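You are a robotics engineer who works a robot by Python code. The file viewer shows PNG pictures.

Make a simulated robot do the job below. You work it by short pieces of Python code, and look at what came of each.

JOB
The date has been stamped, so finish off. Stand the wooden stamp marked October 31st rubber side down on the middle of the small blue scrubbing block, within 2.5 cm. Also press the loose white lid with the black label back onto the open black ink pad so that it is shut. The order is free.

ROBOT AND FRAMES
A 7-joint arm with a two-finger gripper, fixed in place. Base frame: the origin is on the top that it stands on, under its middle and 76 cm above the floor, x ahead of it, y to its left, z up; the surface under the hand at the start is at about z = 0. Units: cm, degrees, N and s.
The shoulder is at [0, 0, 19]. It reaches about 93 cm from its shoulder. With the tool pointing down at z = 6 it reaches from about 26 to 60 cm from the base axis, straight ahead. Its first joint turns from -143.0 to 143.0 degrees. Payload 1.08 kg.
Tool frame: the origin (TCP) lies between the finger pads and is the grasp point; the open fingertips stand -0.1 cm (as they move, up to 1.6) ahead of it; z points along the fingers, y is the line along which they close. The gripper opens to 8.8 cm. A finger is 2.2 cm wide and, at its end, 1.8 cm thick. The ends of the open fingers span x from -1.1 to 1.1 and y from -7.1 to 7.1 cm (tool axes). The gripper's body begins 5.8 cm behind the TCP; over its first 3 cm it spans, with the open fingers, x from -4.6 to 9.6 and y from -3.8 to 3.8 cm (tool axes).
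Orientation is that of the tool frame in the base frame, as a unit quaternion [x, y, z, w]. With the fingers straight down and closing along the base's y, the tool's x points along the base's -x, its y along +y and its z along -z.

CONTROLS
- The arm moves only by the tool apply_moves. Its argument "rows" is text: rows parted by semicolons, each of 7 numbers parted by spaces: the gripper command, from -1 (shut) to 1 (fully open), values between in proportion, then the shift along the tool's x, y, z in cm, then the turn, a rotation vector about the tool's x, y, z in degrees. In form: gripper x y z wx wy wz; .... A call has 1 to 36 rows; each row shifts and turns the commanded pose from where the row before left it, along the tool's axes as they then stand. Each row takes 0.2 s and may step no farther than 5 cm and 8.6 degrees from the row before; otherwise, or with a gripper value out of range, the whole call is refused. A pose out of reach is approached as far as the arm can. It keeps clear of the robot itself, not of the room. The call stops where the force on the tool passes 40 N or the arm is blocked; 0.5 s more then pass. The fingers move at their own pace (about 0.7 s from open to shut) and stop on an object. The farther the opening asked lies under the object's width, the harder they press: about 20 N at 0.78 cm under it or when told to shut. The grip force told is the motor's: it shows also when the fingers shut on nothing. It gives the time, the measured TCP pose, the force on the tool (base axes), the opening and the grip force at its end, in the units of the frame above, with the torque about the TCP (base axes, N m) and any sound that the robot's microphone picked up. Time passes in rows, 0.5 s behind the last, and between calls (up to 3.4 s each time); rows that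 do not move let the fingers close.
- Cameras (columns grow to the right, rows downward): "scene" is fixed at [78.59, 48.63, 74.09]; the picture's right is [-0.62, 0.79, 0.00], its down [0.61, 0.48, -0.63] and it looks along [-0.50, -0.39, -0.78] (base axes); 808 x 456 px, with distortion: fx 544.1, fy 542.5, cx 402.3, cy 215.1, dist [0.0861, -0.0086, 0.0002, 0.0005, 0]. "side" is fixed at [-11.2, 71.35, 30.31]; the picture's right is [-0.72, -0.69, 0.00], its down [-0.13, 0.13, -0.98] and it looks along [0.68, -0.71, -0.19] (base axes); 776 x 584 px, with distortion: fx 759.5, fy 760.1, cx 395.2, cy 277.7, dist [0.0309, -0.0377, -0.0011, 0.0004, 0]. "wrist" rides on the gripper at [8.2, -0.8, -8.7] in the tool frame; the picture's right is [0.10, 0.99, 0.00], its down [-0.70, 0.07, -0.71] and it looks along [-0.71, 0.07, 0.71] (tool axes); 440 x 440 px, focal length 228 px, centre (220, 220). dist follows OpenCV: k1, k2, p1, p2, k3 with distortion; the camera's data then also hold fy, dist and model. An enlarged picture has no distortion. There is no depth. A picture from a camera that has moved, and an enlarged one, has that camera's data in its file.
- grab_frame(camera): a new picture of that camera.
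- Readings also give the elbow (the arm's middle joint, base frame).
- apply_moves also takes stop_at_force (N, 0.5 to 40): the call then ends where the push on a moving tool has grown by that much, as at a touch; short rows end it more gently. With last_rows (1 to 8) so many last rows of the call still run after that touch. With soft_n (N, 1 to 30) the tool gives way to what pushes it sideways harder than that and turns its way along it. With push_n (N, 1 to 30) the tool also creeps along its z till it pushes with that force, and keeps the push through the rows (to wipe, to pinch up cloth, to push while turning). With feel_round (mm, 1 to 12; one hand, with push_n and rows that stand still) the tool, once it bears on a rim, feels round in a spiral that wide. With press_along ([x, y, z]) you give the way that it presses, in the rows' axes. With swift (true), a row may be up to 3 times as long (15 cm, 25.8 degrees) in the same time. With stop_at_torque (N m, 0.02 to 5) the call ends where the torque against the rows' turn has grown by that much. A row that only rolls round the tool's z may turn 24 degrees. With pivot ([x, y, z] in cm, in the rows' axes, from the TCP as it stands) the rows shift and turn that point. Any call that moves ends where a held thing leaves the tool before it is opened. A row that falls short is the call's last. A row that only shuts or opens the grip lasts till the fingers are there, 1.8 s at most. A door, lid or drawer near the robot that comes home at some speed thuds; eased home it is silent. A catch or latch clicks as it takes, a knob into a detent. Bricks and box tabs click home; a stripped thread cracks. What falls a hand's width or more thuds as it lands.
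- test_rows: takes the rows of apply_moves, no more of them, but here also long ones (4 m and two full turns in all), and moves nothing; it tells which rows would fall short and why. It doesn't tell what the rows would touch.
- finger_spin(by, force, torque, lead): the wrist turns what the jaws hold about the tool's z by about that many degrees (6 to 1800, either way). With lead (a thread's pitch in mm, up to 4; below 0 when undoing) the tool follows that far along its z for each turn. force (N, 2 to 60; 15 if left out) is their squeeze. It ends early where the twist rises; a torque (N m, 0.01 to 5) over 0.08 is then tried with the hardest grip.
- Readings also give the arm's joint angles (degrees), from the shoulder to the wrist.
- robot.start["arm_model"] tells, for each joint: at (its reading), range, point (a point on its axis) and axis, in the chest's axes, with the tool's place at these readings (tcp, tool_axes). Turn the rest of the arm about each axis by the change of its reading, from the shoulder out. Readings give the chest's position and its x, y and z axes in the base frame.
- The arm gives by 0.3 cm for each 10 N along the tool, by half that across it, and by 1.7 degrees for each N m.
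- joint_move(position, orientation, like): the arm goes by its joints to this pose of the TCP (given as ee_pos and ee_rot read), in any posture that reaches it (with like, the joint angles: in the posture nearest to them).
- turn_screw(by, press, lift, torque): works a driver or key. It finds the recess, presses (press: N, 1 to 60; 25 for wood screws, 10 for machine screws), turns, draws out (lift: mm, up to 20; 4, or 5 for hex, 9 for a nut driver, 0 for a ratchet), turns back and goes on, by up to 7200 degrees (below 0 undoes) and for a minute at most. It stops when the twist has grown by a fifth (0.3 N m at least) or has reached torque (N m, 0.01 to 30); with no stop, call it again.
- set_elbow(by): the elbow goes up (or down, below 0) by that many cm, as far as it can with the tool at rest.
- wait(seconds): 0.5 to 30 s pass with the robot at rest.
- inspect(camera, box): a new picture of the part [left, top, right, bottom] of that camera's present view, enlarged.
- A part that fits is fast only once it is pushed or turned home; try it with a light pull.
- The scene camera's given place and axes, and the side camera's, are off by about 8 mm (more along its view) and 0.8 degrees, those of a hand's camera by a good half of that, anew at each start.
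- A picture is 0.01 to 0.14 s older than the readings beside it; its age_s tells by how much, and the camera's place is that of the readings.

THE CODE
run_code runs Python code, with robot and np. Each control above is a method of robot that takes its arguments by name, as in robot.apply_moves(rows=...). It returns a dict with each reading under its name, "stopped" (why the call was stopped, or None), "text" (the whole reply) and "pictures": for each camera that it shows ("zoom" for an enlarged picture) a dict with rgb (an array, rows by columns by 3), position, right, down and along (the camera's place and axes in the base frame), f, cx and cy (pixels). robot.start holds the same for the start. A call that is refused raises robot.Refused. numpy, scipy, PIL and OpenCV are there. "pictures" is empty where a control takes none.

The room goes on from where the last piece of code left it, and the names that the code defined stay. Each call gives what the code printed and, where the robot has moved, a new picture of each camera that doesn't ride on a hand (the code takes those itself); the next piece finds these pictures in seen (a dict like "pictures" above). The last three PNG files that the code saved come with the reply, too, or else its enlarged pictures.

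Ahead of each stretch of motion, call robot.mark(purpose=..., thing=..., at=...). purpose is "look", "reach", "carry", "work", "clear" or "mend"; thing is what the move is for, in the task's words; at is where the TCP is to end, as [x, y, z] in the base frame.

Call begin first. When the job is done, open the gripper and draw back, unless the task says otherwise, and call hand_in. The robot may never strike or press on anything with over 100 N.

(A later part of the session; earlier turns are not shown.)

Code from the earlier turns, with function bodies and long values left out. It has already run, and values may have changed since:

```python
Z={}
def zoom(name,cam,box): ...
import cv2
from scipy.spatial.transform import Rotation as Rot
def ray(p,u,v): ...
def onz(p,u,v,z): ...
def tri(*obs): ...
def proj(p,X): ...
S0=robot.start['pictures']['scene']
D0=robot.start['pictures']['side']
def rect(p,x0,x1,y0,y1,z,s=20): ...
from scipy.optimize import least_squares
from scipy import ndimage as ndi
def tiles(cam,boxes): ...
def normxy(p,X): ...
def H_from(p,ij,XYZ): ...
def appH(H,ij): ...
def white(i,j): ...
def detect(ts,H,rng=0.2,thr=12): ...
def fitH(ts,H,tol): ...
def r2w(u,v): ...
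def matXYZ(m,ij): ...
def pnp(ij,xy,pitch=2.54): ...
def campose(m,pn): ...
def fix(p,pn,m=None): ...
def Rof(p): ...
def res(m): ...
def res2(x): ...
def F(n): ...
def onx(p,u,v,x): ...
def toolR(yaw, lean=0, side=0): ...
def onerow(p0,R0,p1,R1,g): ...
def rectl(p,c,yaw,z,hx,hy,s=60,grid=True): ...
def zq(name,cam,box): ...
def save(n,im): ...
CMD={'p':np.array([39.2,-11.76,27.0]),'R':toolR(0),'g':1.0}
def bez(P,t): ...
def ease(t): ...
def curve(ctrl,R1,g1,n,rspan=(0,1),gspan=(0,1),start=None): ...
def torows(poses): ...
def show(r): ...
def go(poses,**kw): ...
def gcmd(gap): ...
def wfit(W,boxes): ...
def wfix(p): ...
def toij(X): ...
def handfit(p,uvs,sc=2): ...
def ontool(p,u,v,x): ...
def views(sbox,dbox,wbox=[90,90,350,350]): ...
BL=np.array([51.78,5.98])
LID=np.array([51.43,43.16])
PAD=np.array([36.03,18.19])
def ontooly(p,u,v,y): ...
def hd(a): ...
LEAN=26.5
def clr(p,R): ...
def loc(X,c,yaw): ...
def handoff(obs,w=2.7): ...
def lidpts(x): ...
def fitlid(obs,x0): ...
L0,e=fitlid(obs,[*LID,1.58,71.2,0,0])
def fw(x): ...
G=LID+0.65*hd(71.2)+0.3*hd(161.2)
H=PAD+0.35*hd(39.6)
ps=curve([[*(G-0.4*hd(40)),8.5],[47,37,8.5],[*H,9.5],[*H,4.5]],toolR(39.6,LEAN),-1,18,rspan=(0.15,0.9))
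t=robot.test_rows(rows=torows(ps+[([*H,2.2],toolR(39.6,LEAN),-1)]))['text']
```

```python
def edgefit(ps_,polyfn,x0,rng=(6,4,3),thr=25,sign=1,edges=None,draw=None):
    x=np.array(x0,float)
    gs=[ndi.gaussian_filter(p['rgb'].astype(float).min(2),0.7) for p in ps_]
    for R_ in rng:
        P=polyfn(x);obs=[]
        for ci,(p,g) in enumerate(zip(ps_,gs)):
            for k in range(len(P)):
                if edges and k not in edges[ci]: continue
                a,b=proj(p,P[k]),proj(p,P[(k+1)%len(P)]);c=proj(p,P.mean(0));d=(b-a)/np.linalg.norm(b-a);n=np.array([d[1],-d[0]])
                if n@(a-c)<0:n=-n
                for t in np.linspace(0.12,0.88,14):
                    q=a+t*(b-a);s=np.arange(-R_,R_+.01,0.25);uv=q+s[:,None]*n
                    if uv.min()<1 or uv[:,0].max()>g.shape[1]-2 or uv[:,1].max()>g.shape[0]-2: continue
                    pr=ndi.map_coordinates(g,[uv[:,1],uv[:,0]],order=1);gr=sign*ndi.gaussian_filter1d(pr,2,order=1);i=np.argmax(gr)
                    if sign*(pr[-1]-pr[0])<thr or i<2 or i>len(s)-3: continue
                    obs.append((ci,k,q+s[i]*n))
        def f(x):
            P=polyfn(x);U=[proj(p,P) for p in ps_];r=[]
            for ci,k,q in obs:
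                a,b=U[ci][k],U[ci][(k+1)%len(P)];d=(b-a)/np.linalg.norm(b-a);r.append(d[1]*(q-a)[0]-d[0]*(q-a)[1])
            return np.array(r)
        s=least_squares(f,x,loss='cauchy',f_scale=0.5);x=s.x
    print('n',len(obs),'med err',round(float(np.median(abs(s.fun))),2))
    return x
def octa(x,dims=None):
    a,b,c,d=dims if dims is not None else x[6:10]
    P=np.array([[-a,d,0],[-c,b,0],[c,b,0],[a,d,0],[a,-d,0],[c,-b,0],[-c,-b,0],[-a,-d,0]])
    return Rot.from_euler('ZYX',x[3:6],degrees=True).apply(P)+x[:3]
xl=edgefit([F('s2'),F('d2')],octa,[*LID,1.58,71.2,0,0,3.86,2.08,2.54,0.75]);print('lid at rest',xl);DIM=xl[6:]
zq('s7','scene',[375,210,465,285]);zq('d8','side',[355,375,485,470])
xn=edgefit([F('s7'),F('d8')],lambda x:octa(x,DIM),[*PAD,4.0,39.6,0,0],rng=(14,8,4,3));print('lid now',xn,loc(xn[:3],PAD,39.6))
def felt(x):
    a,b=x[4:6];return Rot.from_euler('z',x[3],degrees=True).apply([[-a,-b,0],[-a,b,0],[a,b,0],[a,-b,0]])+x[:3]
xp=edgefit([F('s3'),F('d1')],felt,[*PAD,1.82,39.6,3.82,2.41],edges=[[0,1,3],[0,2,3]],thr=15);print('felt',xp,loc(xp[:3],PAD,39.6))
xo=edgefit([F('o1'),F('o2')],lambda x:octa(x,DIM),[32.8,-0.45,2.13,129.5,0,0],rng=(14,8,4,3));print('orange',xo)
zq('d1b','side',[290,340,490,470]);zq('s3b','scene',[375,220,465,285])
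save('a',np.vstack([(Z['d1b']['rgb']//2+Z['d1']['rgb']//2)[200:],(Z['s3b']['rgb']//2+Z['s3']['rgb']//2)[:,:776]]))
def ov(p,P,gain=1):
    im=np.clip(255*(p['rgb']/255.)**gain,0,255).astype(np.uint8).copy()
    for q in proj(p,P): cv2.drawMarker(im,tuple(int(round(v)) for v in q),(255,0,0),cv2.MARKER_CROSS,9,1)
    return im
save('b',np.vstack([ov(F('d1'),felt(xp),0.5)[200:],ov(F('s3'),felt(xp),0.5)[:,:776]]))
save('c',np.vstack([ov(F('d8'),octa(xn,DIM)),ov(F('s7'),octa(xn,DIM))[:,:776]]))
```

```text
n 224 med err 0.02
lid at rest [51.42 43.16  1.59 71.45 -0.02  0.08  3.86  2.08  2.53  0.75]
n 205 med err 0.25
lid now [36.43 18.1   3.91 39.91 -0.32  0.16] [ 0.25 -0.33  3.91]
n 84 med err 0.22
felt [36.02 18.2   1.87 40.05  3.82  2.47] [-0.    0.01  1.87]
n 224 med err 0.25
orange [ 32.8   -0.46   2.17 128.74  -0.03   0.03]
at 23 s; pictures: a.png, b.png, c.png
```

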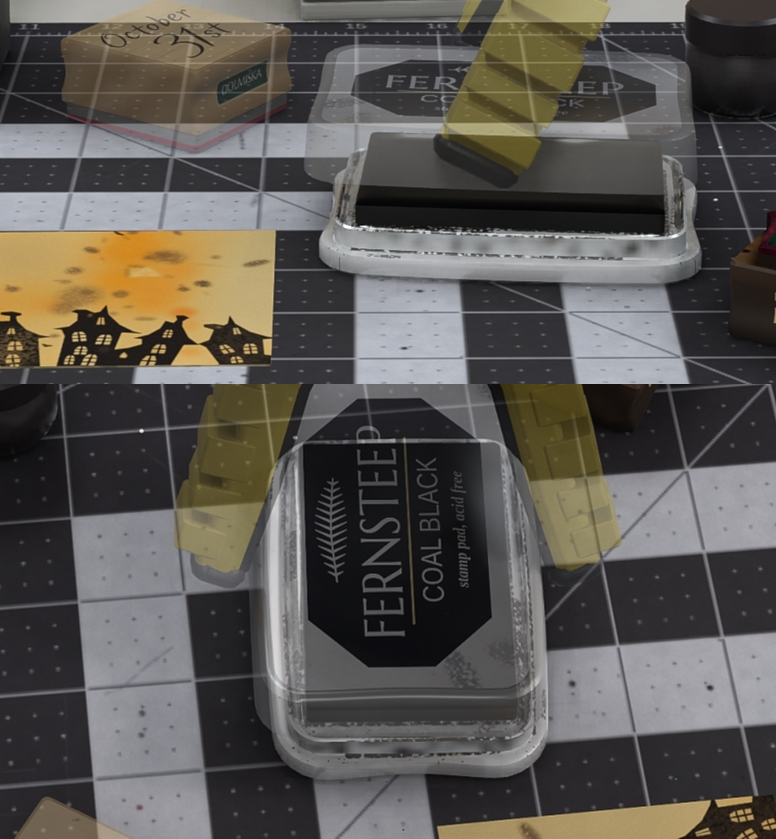

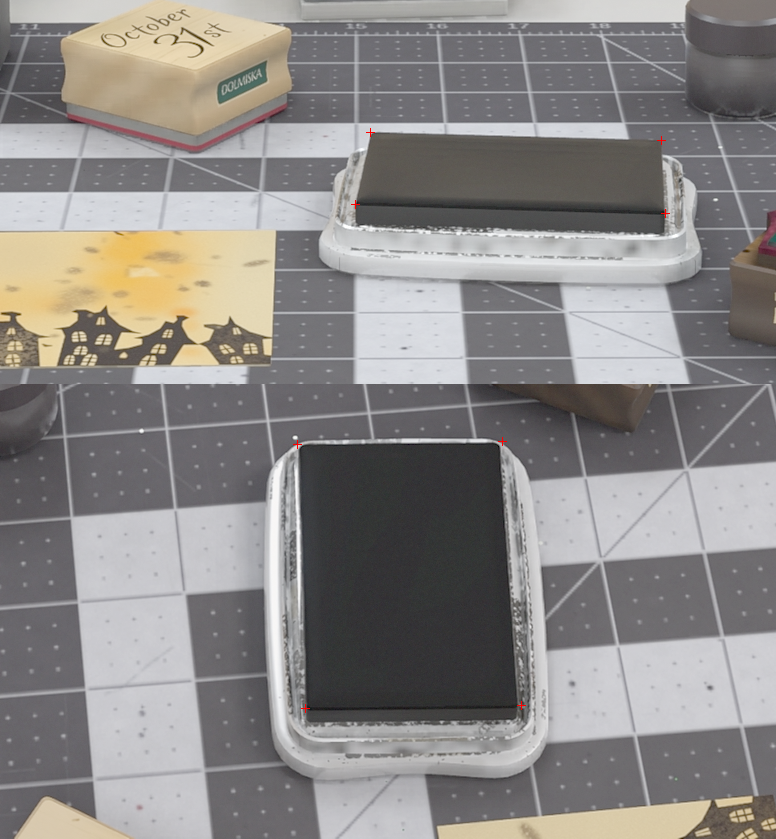

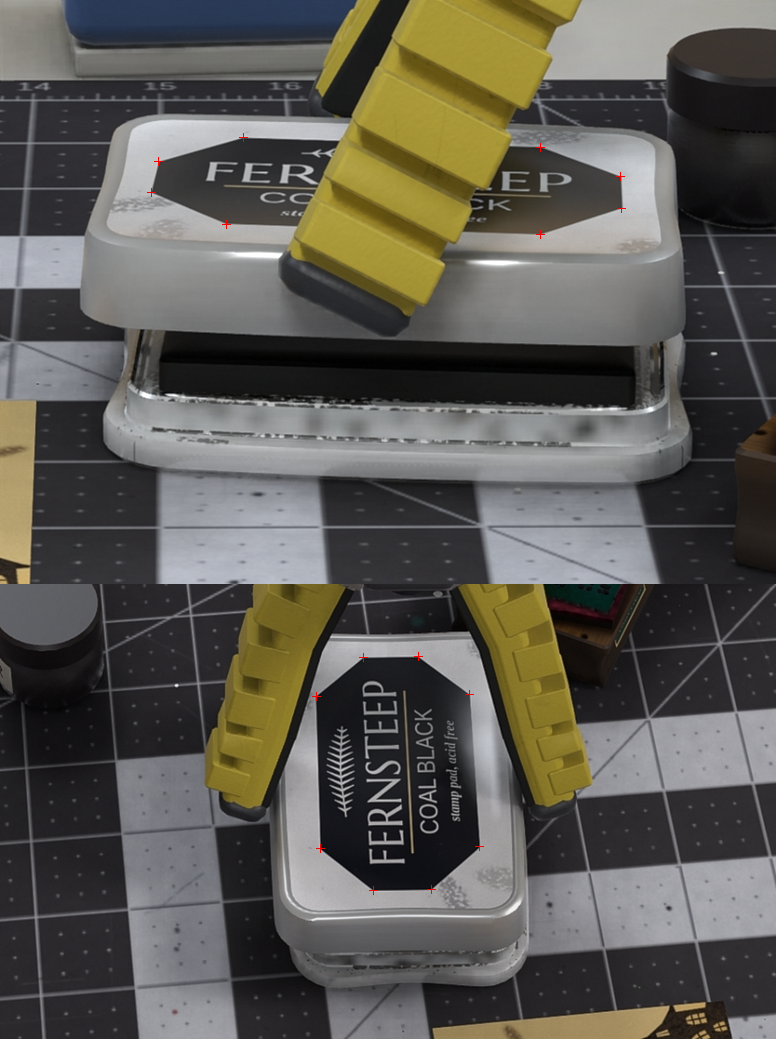

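```python
PAD=xp[:2].copy()
H2=CMD['p'][:2]+PAD-xn[:2]
R_=toolR(39.6,LEAN-0.3)
robot.mark(purpose='carry',thing='loose white lid with the black label',at=[*H2,3.55])
r=go(curve([[*H2,4.2],[*H2,3.55]],R_,-1,4))
def lidnow(x0):
    zq('s7','scene',[375,210,465,285]);zq('d8','side',[355,375,485,470])
    x=edgefit([F('s7'),F('d8')],lambda x:octa(x,DIM),x0,rng=(16,10,6,4,3));print('lid now',x,loc(x[:3],PAD,39.9))
    save('c',np.vstack([ov(F('d8'),octa(x,DIM)),ov(F('s7'),octa(x,DIM))[:,:776]]))
    zq('w','wrist',[60,40,380,360]);save('a',cv2.resize(Z['w']['rgb'],None,fx=2,fy=2,interpolation=cv2.INTER_CUBIC))
    return x
xn=lidnow([*PAD,2.96,39.9,0,0])
```

```text
time_s: 24.3
ee_pos: [35.97, 18.52, 3.68]
ee_rot: [-0.332, 0.915, 0.078, 0.213]
ft_force: [-0.9, 0.3, -0.3]
wrist_torque: [0.01, 0.01, -0.01]
finger_gap: 5.36
grasp_force: 21.1
joint angles: [-29.1, 16.7, 25.7, 32.7, 16.5, -9.7, -74.2]
elbow: [29.46, 2.86, 38.69]
joints allow a turn about the tool's z of: [270.0, -240.0]
chest position: [0.1, 0.05, 27.49]
chest axes: [[1.0, 0.0, 0.0], [0.0, 1.0, 0.0], [0.0, 0.0, 1.0]]
n 206 med err 0.25
lid now [35.93 18.26  3.   39.98  0.16  0.2 ] [-0.02  0.1   3.  ]
at 24 s; pictures: scene, side, c.png, a.png
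```

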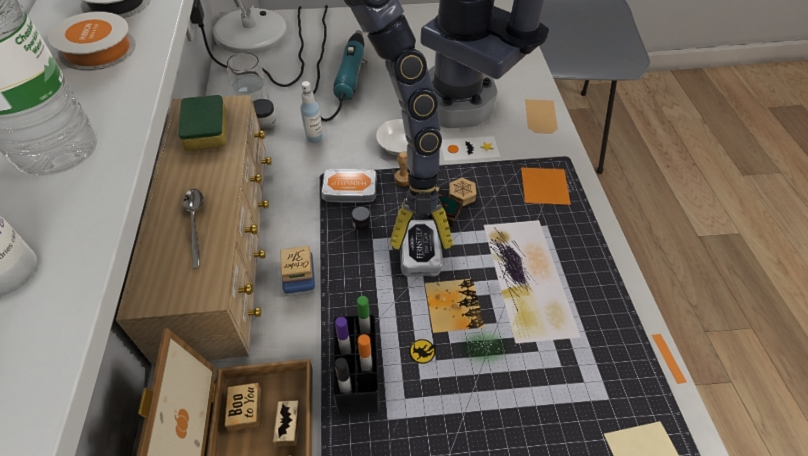

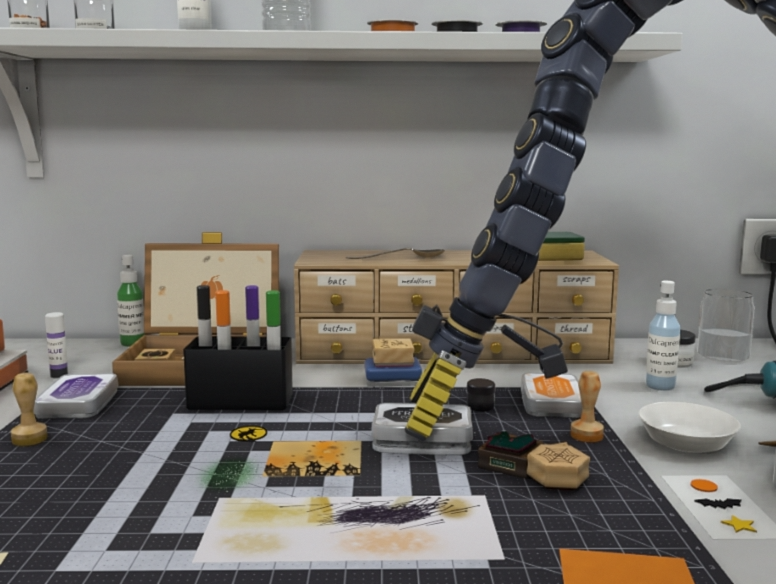

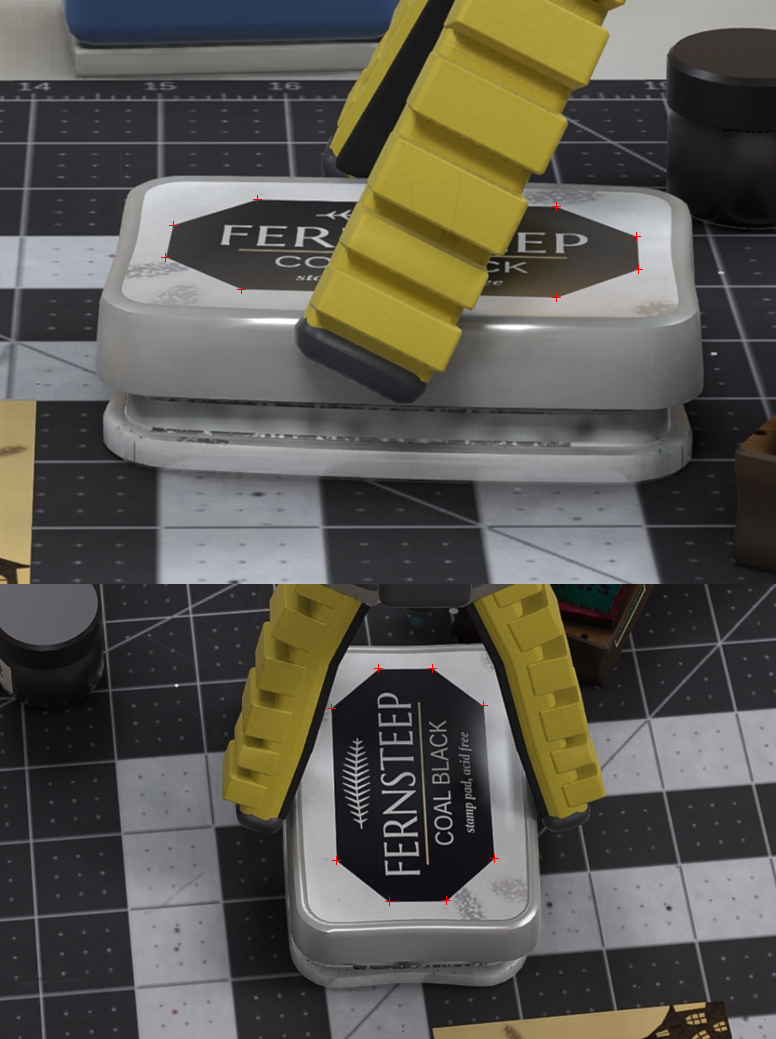

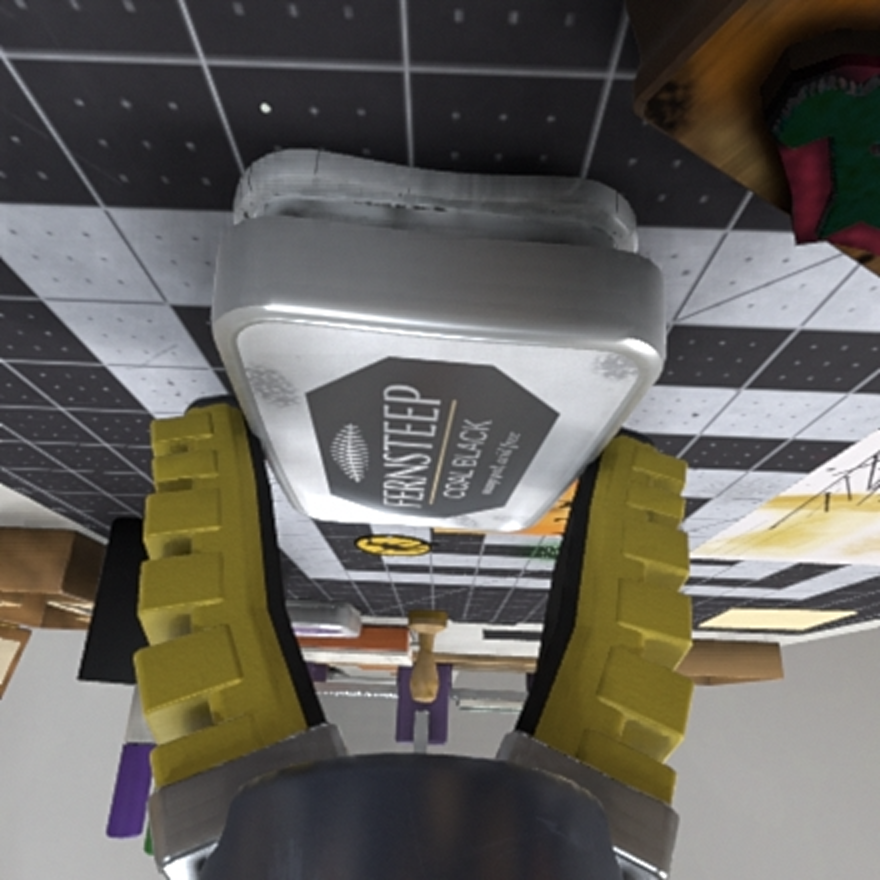

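```python
H3=H2+0.8*(PAD-xn[:2])
robot.mark(purpose='work',thing='white lid onto the black ink pad',at=[*H3,2.7])
r=go([([*H3,z],R_,-1) for z in (3.4,3.2,3.0,2.85,2.7,2.55,2.4,2.25,2.1)],stop_at_force=20)
xn=lidnow([*PAD,2.25,39.9,0,0])
```

```text
time_s: 26.4
ee_pos: [36.0, 18.48, 2.72]
ee_rot: [-0.332, 0.915, 0.078, 0.214]
ft_force: [2.0, 3.4, 17.1]
wrist_torque: [-0.02, 0.09, -0.04]
finger_gap: 5.85
grasp_force: 21.1
joint angles: [-29.7, 17.4, 26.9, 32.4, 14.2, -9.9, -74.1]
elbow: [29.63, 2.96, 37.58]
joints allow a turn about the tool's z of: [260.0, -240.0]
chest position: [0.1, 0.05, 27.49]
chest axes: [[1.0, 0.0, 0.0002], [0.0, 1.0, 0.0001], [-0.0002, -0.0001, 1.0]]
heard: snap
n 206 med err 0.25
lid now [35.98 18.18  2.15 40.01 -0.03  0.13] [-0.04  0.01  2.15]
at 26 s; pictures: scene, side, c.png, a.png
```

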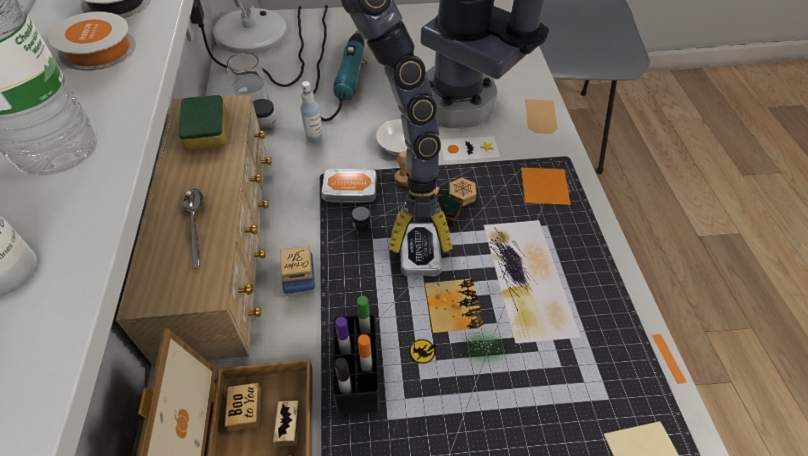

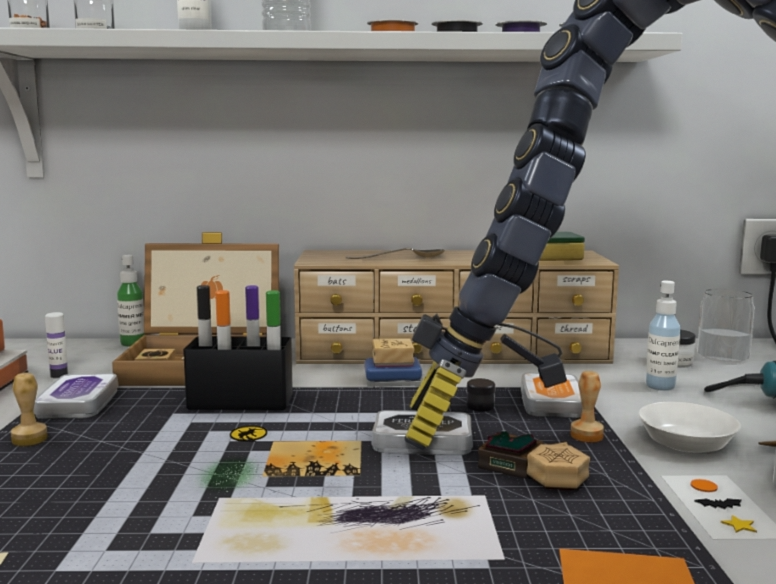

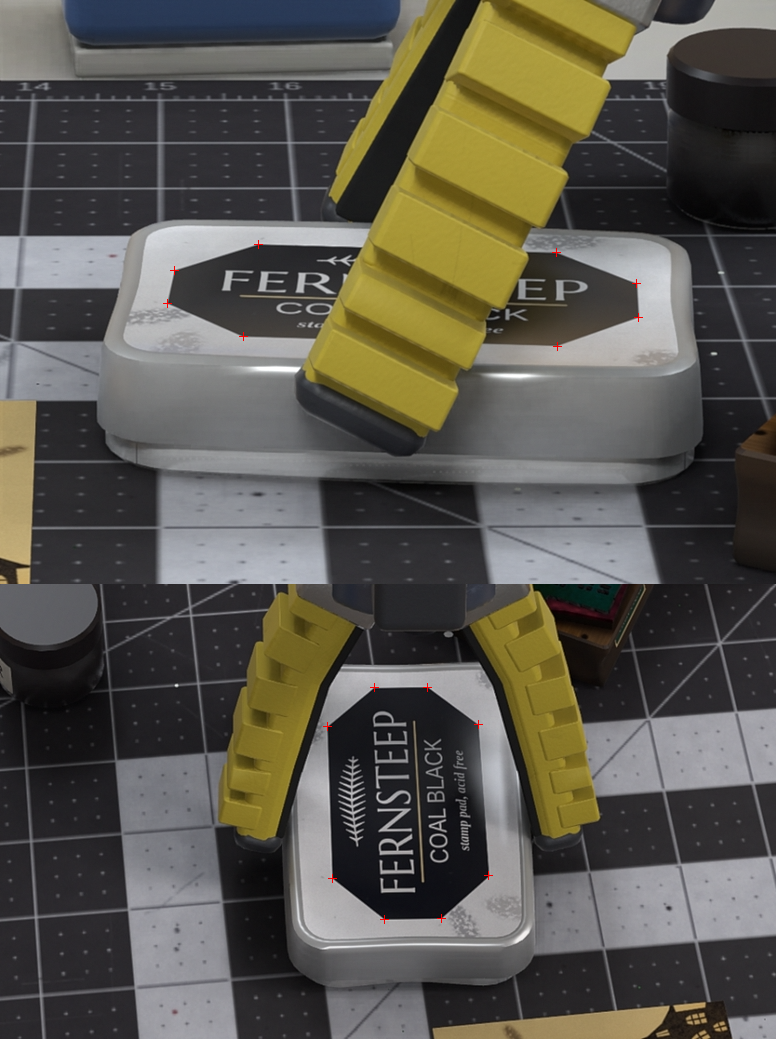

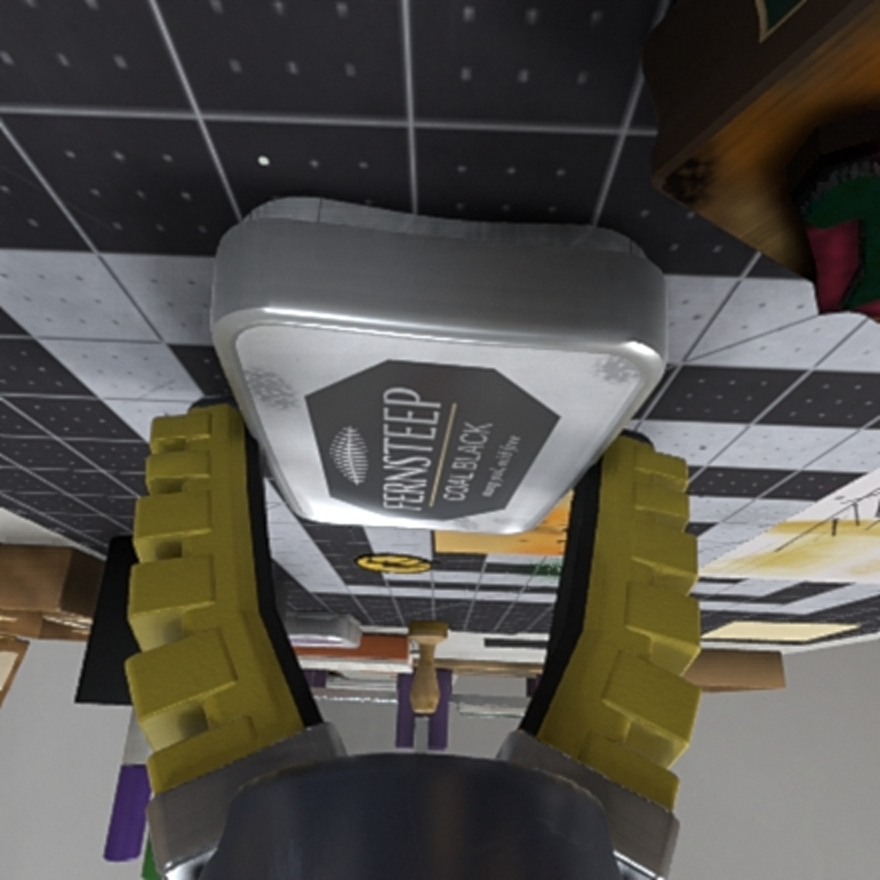

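```python
Z['dpress']=Z['d8']
robot.mark(purpose='work',thing='light pull on the white lid of the black ink pad',at=[*H3,3.1])
r=go([([*H3,z],R_,-1) for z in (2.45,2.75,2.95,3.1)])
xn=lidnow([*PAD,2.5,39.9,0,0])
save('b',np.vstack([Z['dpress']['rgb'][180:520],Z['d8']['rgb'][180:520]]))
```

```text
time_s: 27.5
ee_pos: [36.01, 18.44, 3.03]
ee_rot: [-0.329, 0.916, 0.078, 0.216]
ft_force: [0.2, 0.9, 0.0]
wrist_torque: [0.01, 0.01, 0.03]
finger_gap: 5.34
grasp_force: 21.2
joint angles: [-29.3, 17.1, 26.4, 32.6, 15.0, -9.9, -73.8]
elbow: [29.68, 2.75, 37.96]
joints allow a turn about the tool's z of: [270.0, -240.0]
chest position: [0.1, 0.05, 27.49]
chest axes: [[1.0, 0.0, 0.0], [0.0, 1.0, 0.0], [0.0, 0.0, 1.0]]
n 205 med err 0.23
lid now [35.96 18.2   2.49 39.71  0.2   0.14] [-0.04  0.04  2.49]
at 28 s; pictures: scene, side, c.png, a.png, b.png
```

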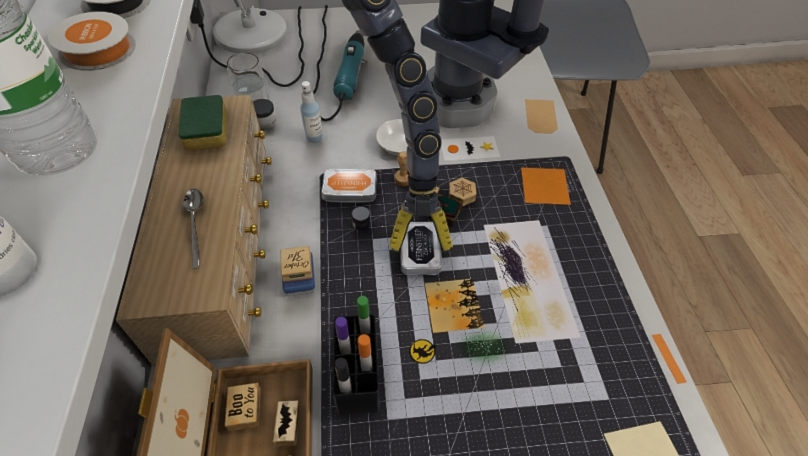

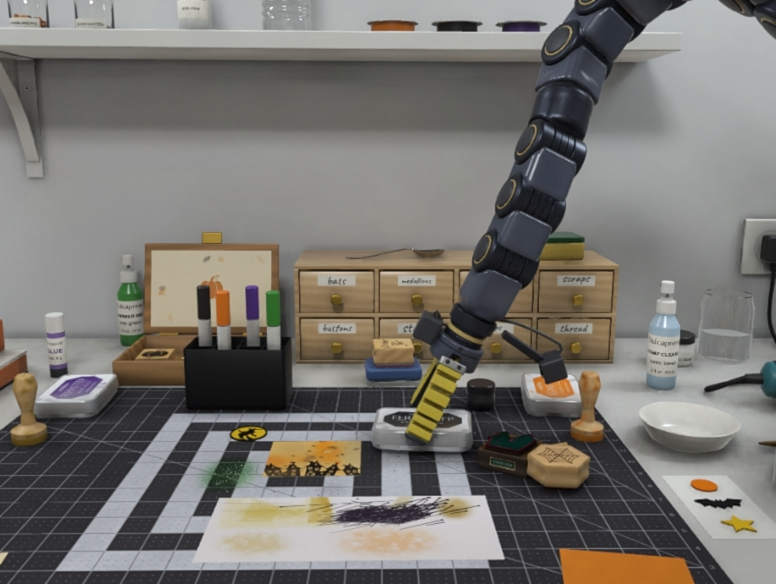

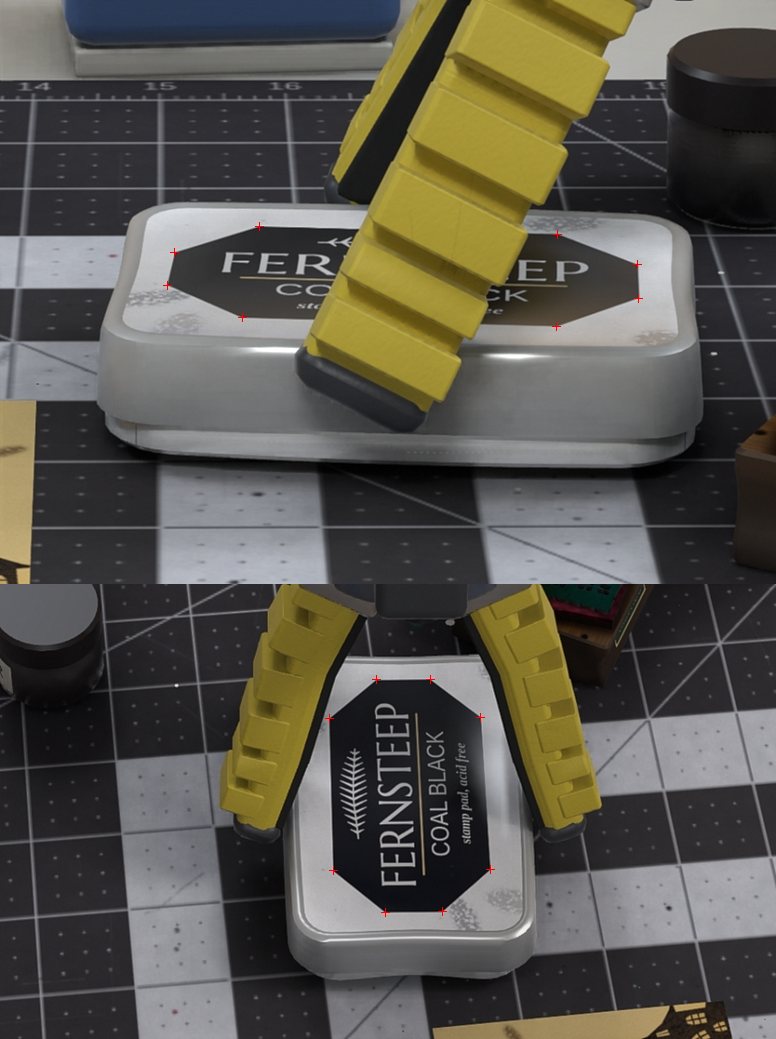

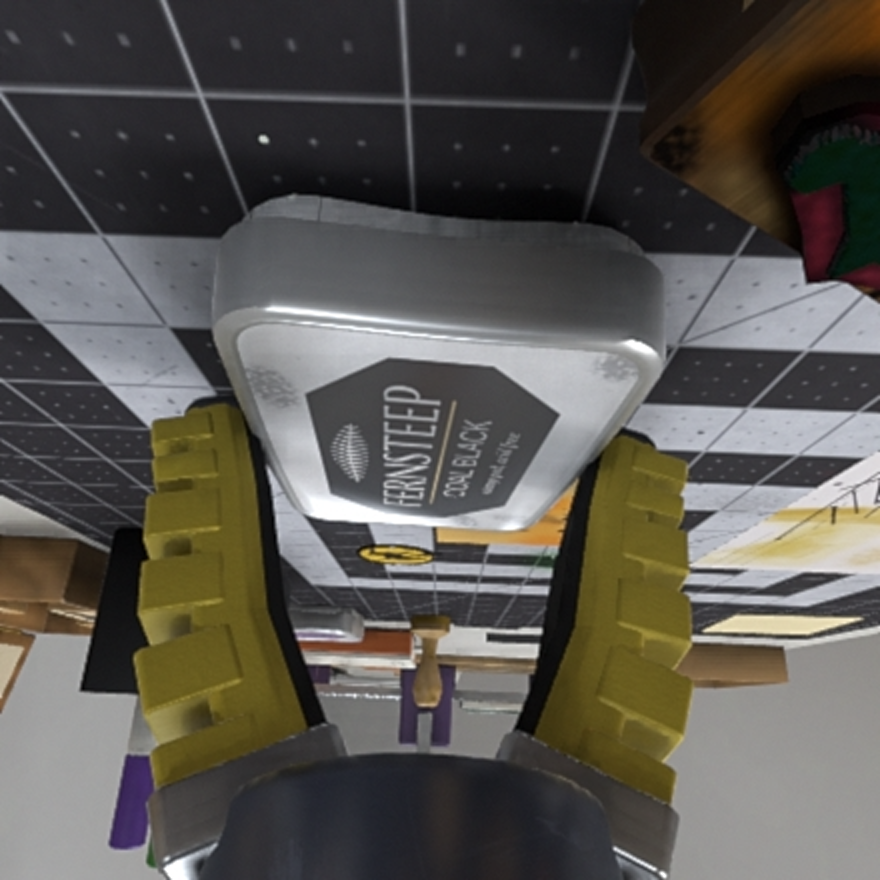

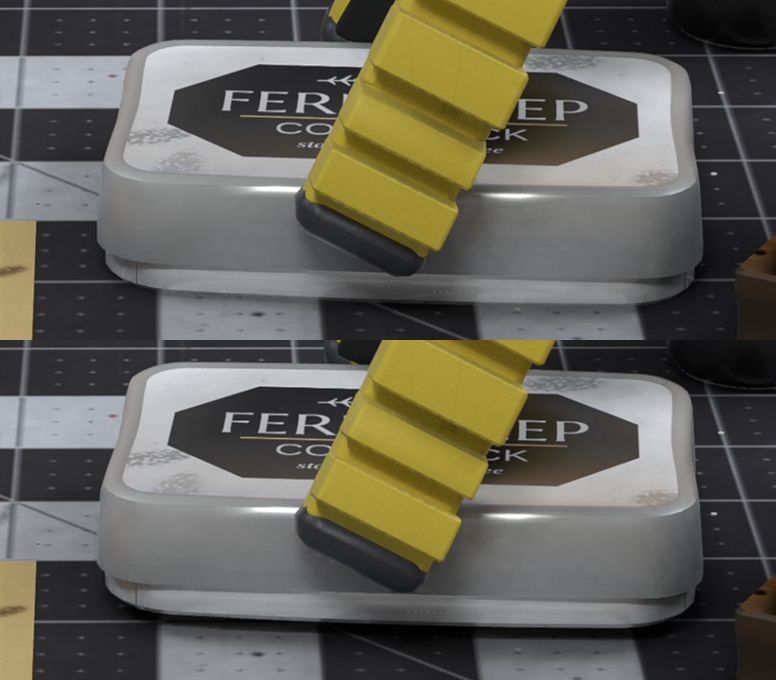

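```python
robot.mark(purpose='carry',thing='shut black ink pad',at=[*H3,2.7])
r=go([([*H3,z],R_,-1) for z in (2.85,2.68)])
robot.mark(purpose='clear',thing='shut black ink pad',at=[*H3,18])
go_=gcmd(7.1)
ps=[(CMD['p'],R_,go_)]+curve([[*H3,18]],toolR(39.6,15),1.0,9,rspan=(0.3,1),gspan=(0.4,0.9),start=(CMD['p'],R_,go_))
r=go(ps)
xn=lidnow([*PAD,2.17,39.9,0,0])
zq('s9','scene',[255,232,345,302]);zq('d9','side',[345,325,445,395])
save('a',np.vstack([Z['d9']['rgb'],Z['s9']['rgb'][:,:776]]))
S1=robot.grab_frame(camera='scene')['pictures']['scene'];D1=robot.grab_frame(camera='side')['pictures']['side']
save('b',np.vstack([cv2.absdiff(S1['rgb'],S0['rgb'])[:,:776],cv2.absdiff(D1['rgb'],D0['rgb'])]))
```

```text
time_s: 28.1
ee_pos: [35.76, 18.39, 2.73]
ee_rot: [-0.329, 0.916, 0.076, 0.216]
ft_force: [-0.1, 0.6, 2.9]
wrist_torque: [-0.02, 0.04, -0.02]
finger_gap: 5.39
grasp_force: 21.5
joint angles: [-29.6, 17.3, 26.8, 32.5, 14.3, -10.0, -73.8]
elbow: [29.89, 2.73, 37.92]
joints allow a turn about the tool's z of: [270.0, -240.0]
chest position: [0.1, 0.05, 27.49]
chest axes: [[1.0, 0.0, 0.0], [0.0, 1.0, 0.0], [0.0, 0.0, 1.0]]
time_s: 30.8
ee_pos: [35.78, 18.4, 18.08]
ee_rot: [-0.335, 0.933, 0.043, 0.123]
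ft_force: [0.7, -0.2, -0.5]
wrist_torque: [0.01, 0.03, 0.02]
finger_gap: 8.75
grasp_force: 0.1
joint angles: [-20.5, 8.6, -10.2, 30.0, 51.6, 8.7, -53.1]
elbow: [21.13, 14.09, 53.89]
joints allow a turn about the tool's z of: [230.0, -200.0]
chest position: [0.1, 0.05, 27.49]
chest axes: [[1.0, 0.0, 0.0], [0.0, 1.0, 0.0], [0.0, 0.0, 1.0]]
n 224 med err 0.23
lid now [35.98 18.19  2.17 39.73  0.    0.06] [-0.04  0.02  2.17]
at 31 s; pictures: scene, side, c.png, a.png, b.png
```

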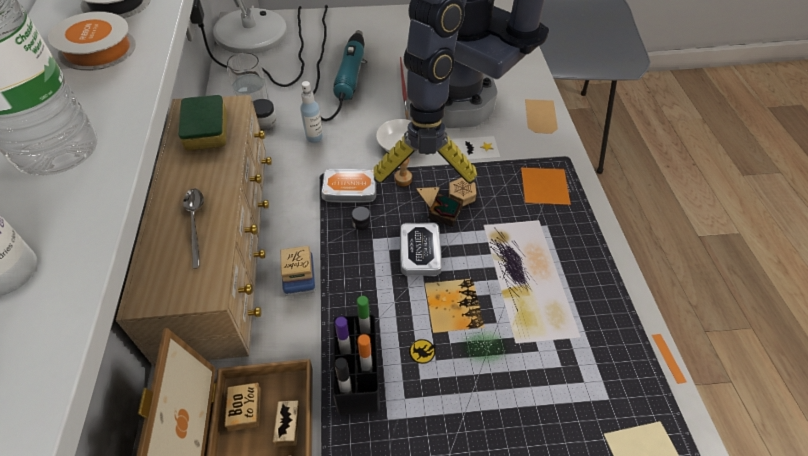

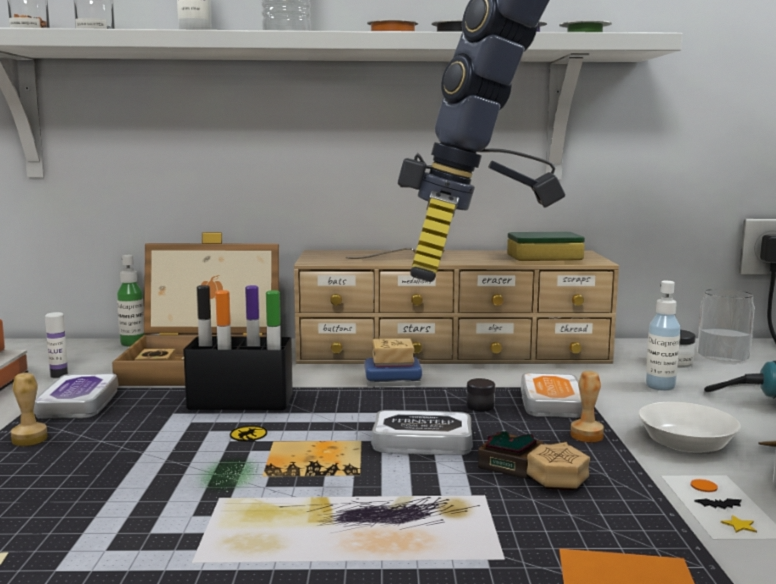

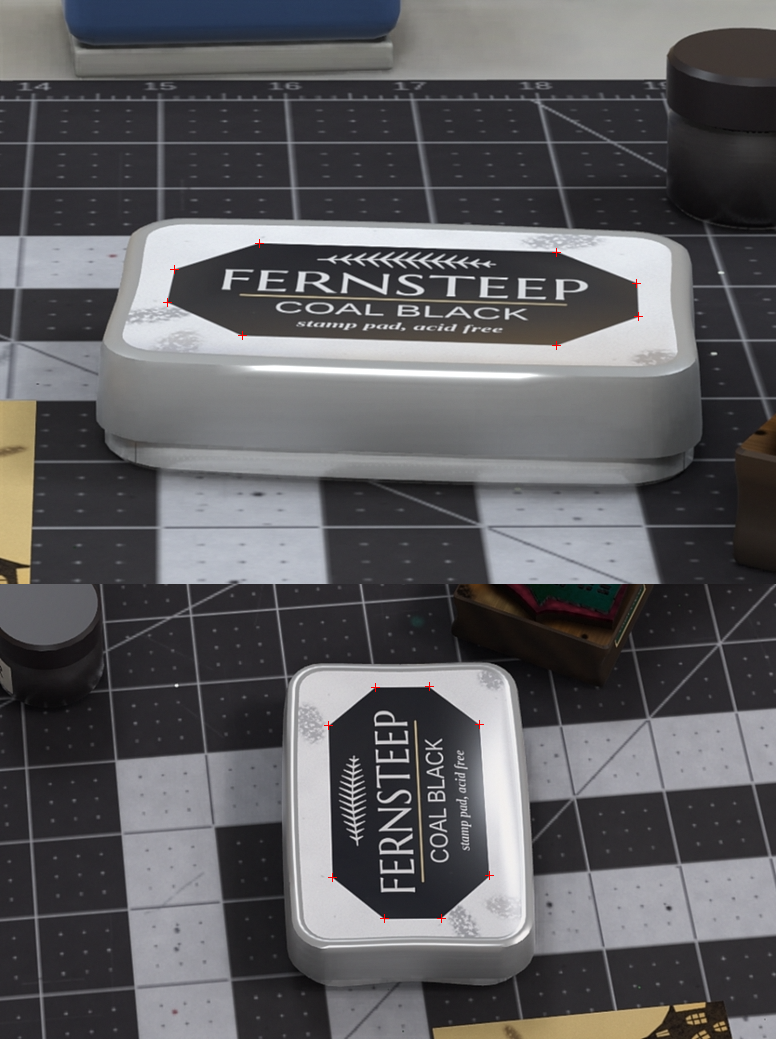

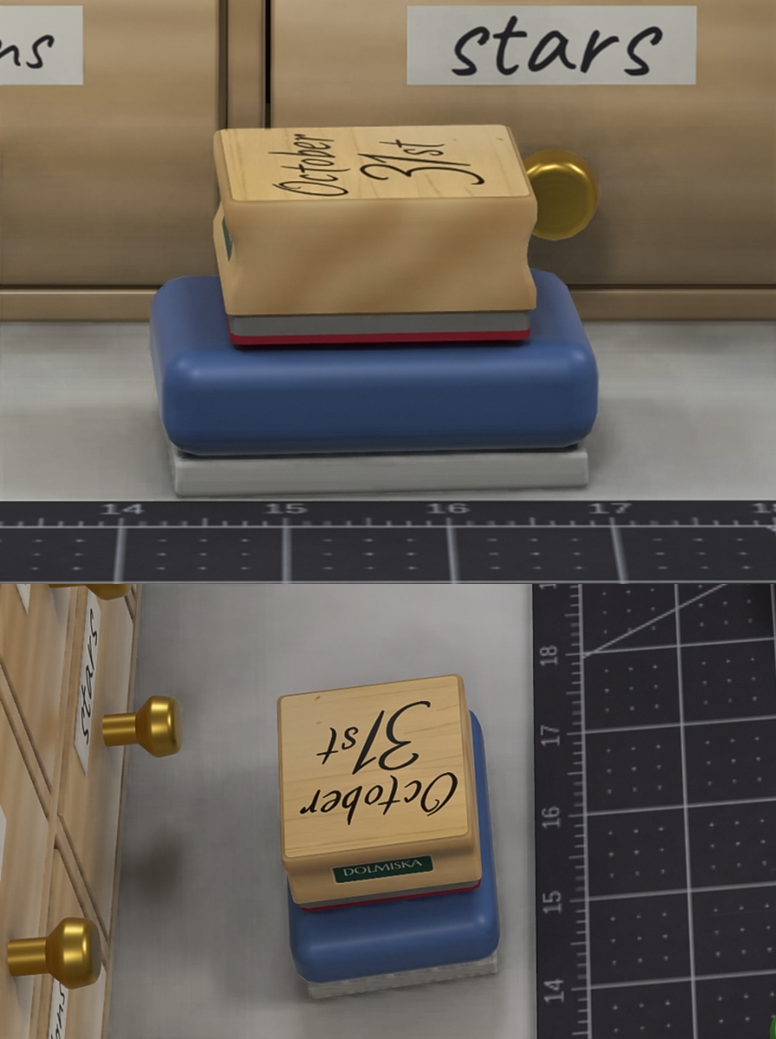

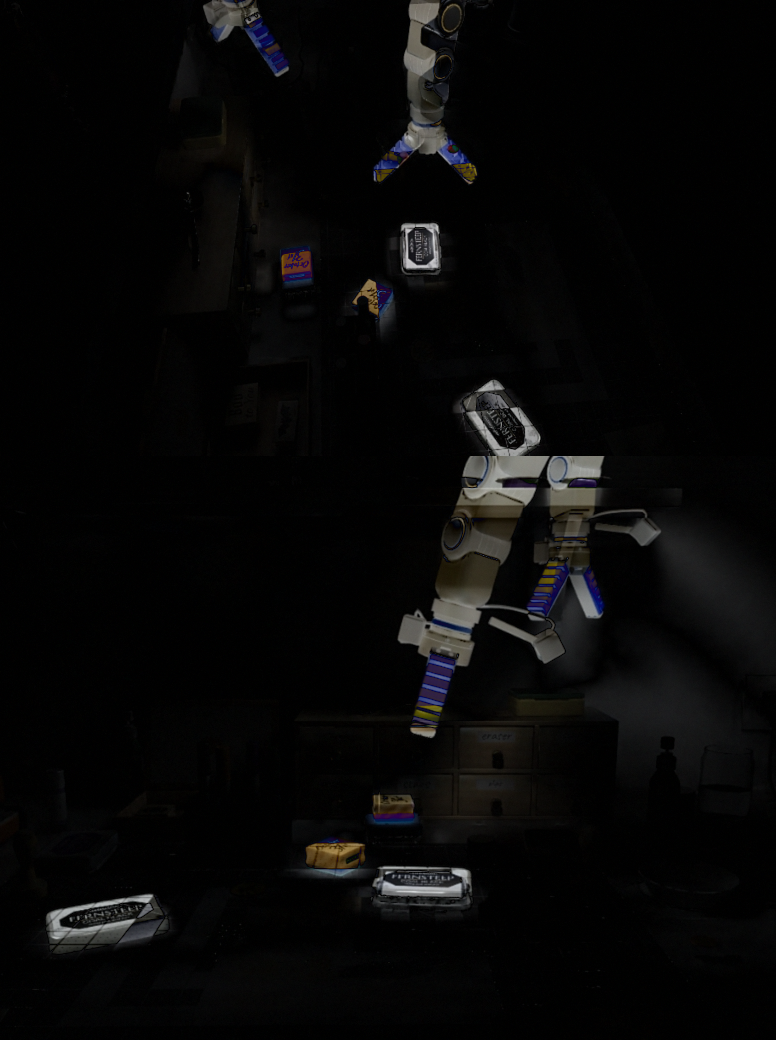

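```python
C=[tri((F('s9'),a[0],a[1]-584),(F('d9'),*b)) for a,b in [((278,696),(510,125)),((463,675),(536,197)),((473,837),(226,203)),((281,859),(215,129))]]
c=np.mean([x[0] for x in C],0);print(C,c,np.linalg.norm(c[:2]-BL))
```

```text
[(array([51.86,  2.68,  4.7 ]), [0.022760375337127395, 0.022760375337123225]), (array([48.58,  5.69,  4.72]), [0.05548789339700245, 0.055487893397007694]), (array([51.81,  9.25,  4.73]), [0.004710833982362177, 0.004710833982365739]), (array([55.08,  6.24,  4.73]), [0.021844066659410917, 0.021844066659403884])] [51.83  5.96  4.72] 0.053809836271591714
at 31 s; pictures: none, as the robot has not moved
```

Request:
hand_in()

```text
Handed in.
```

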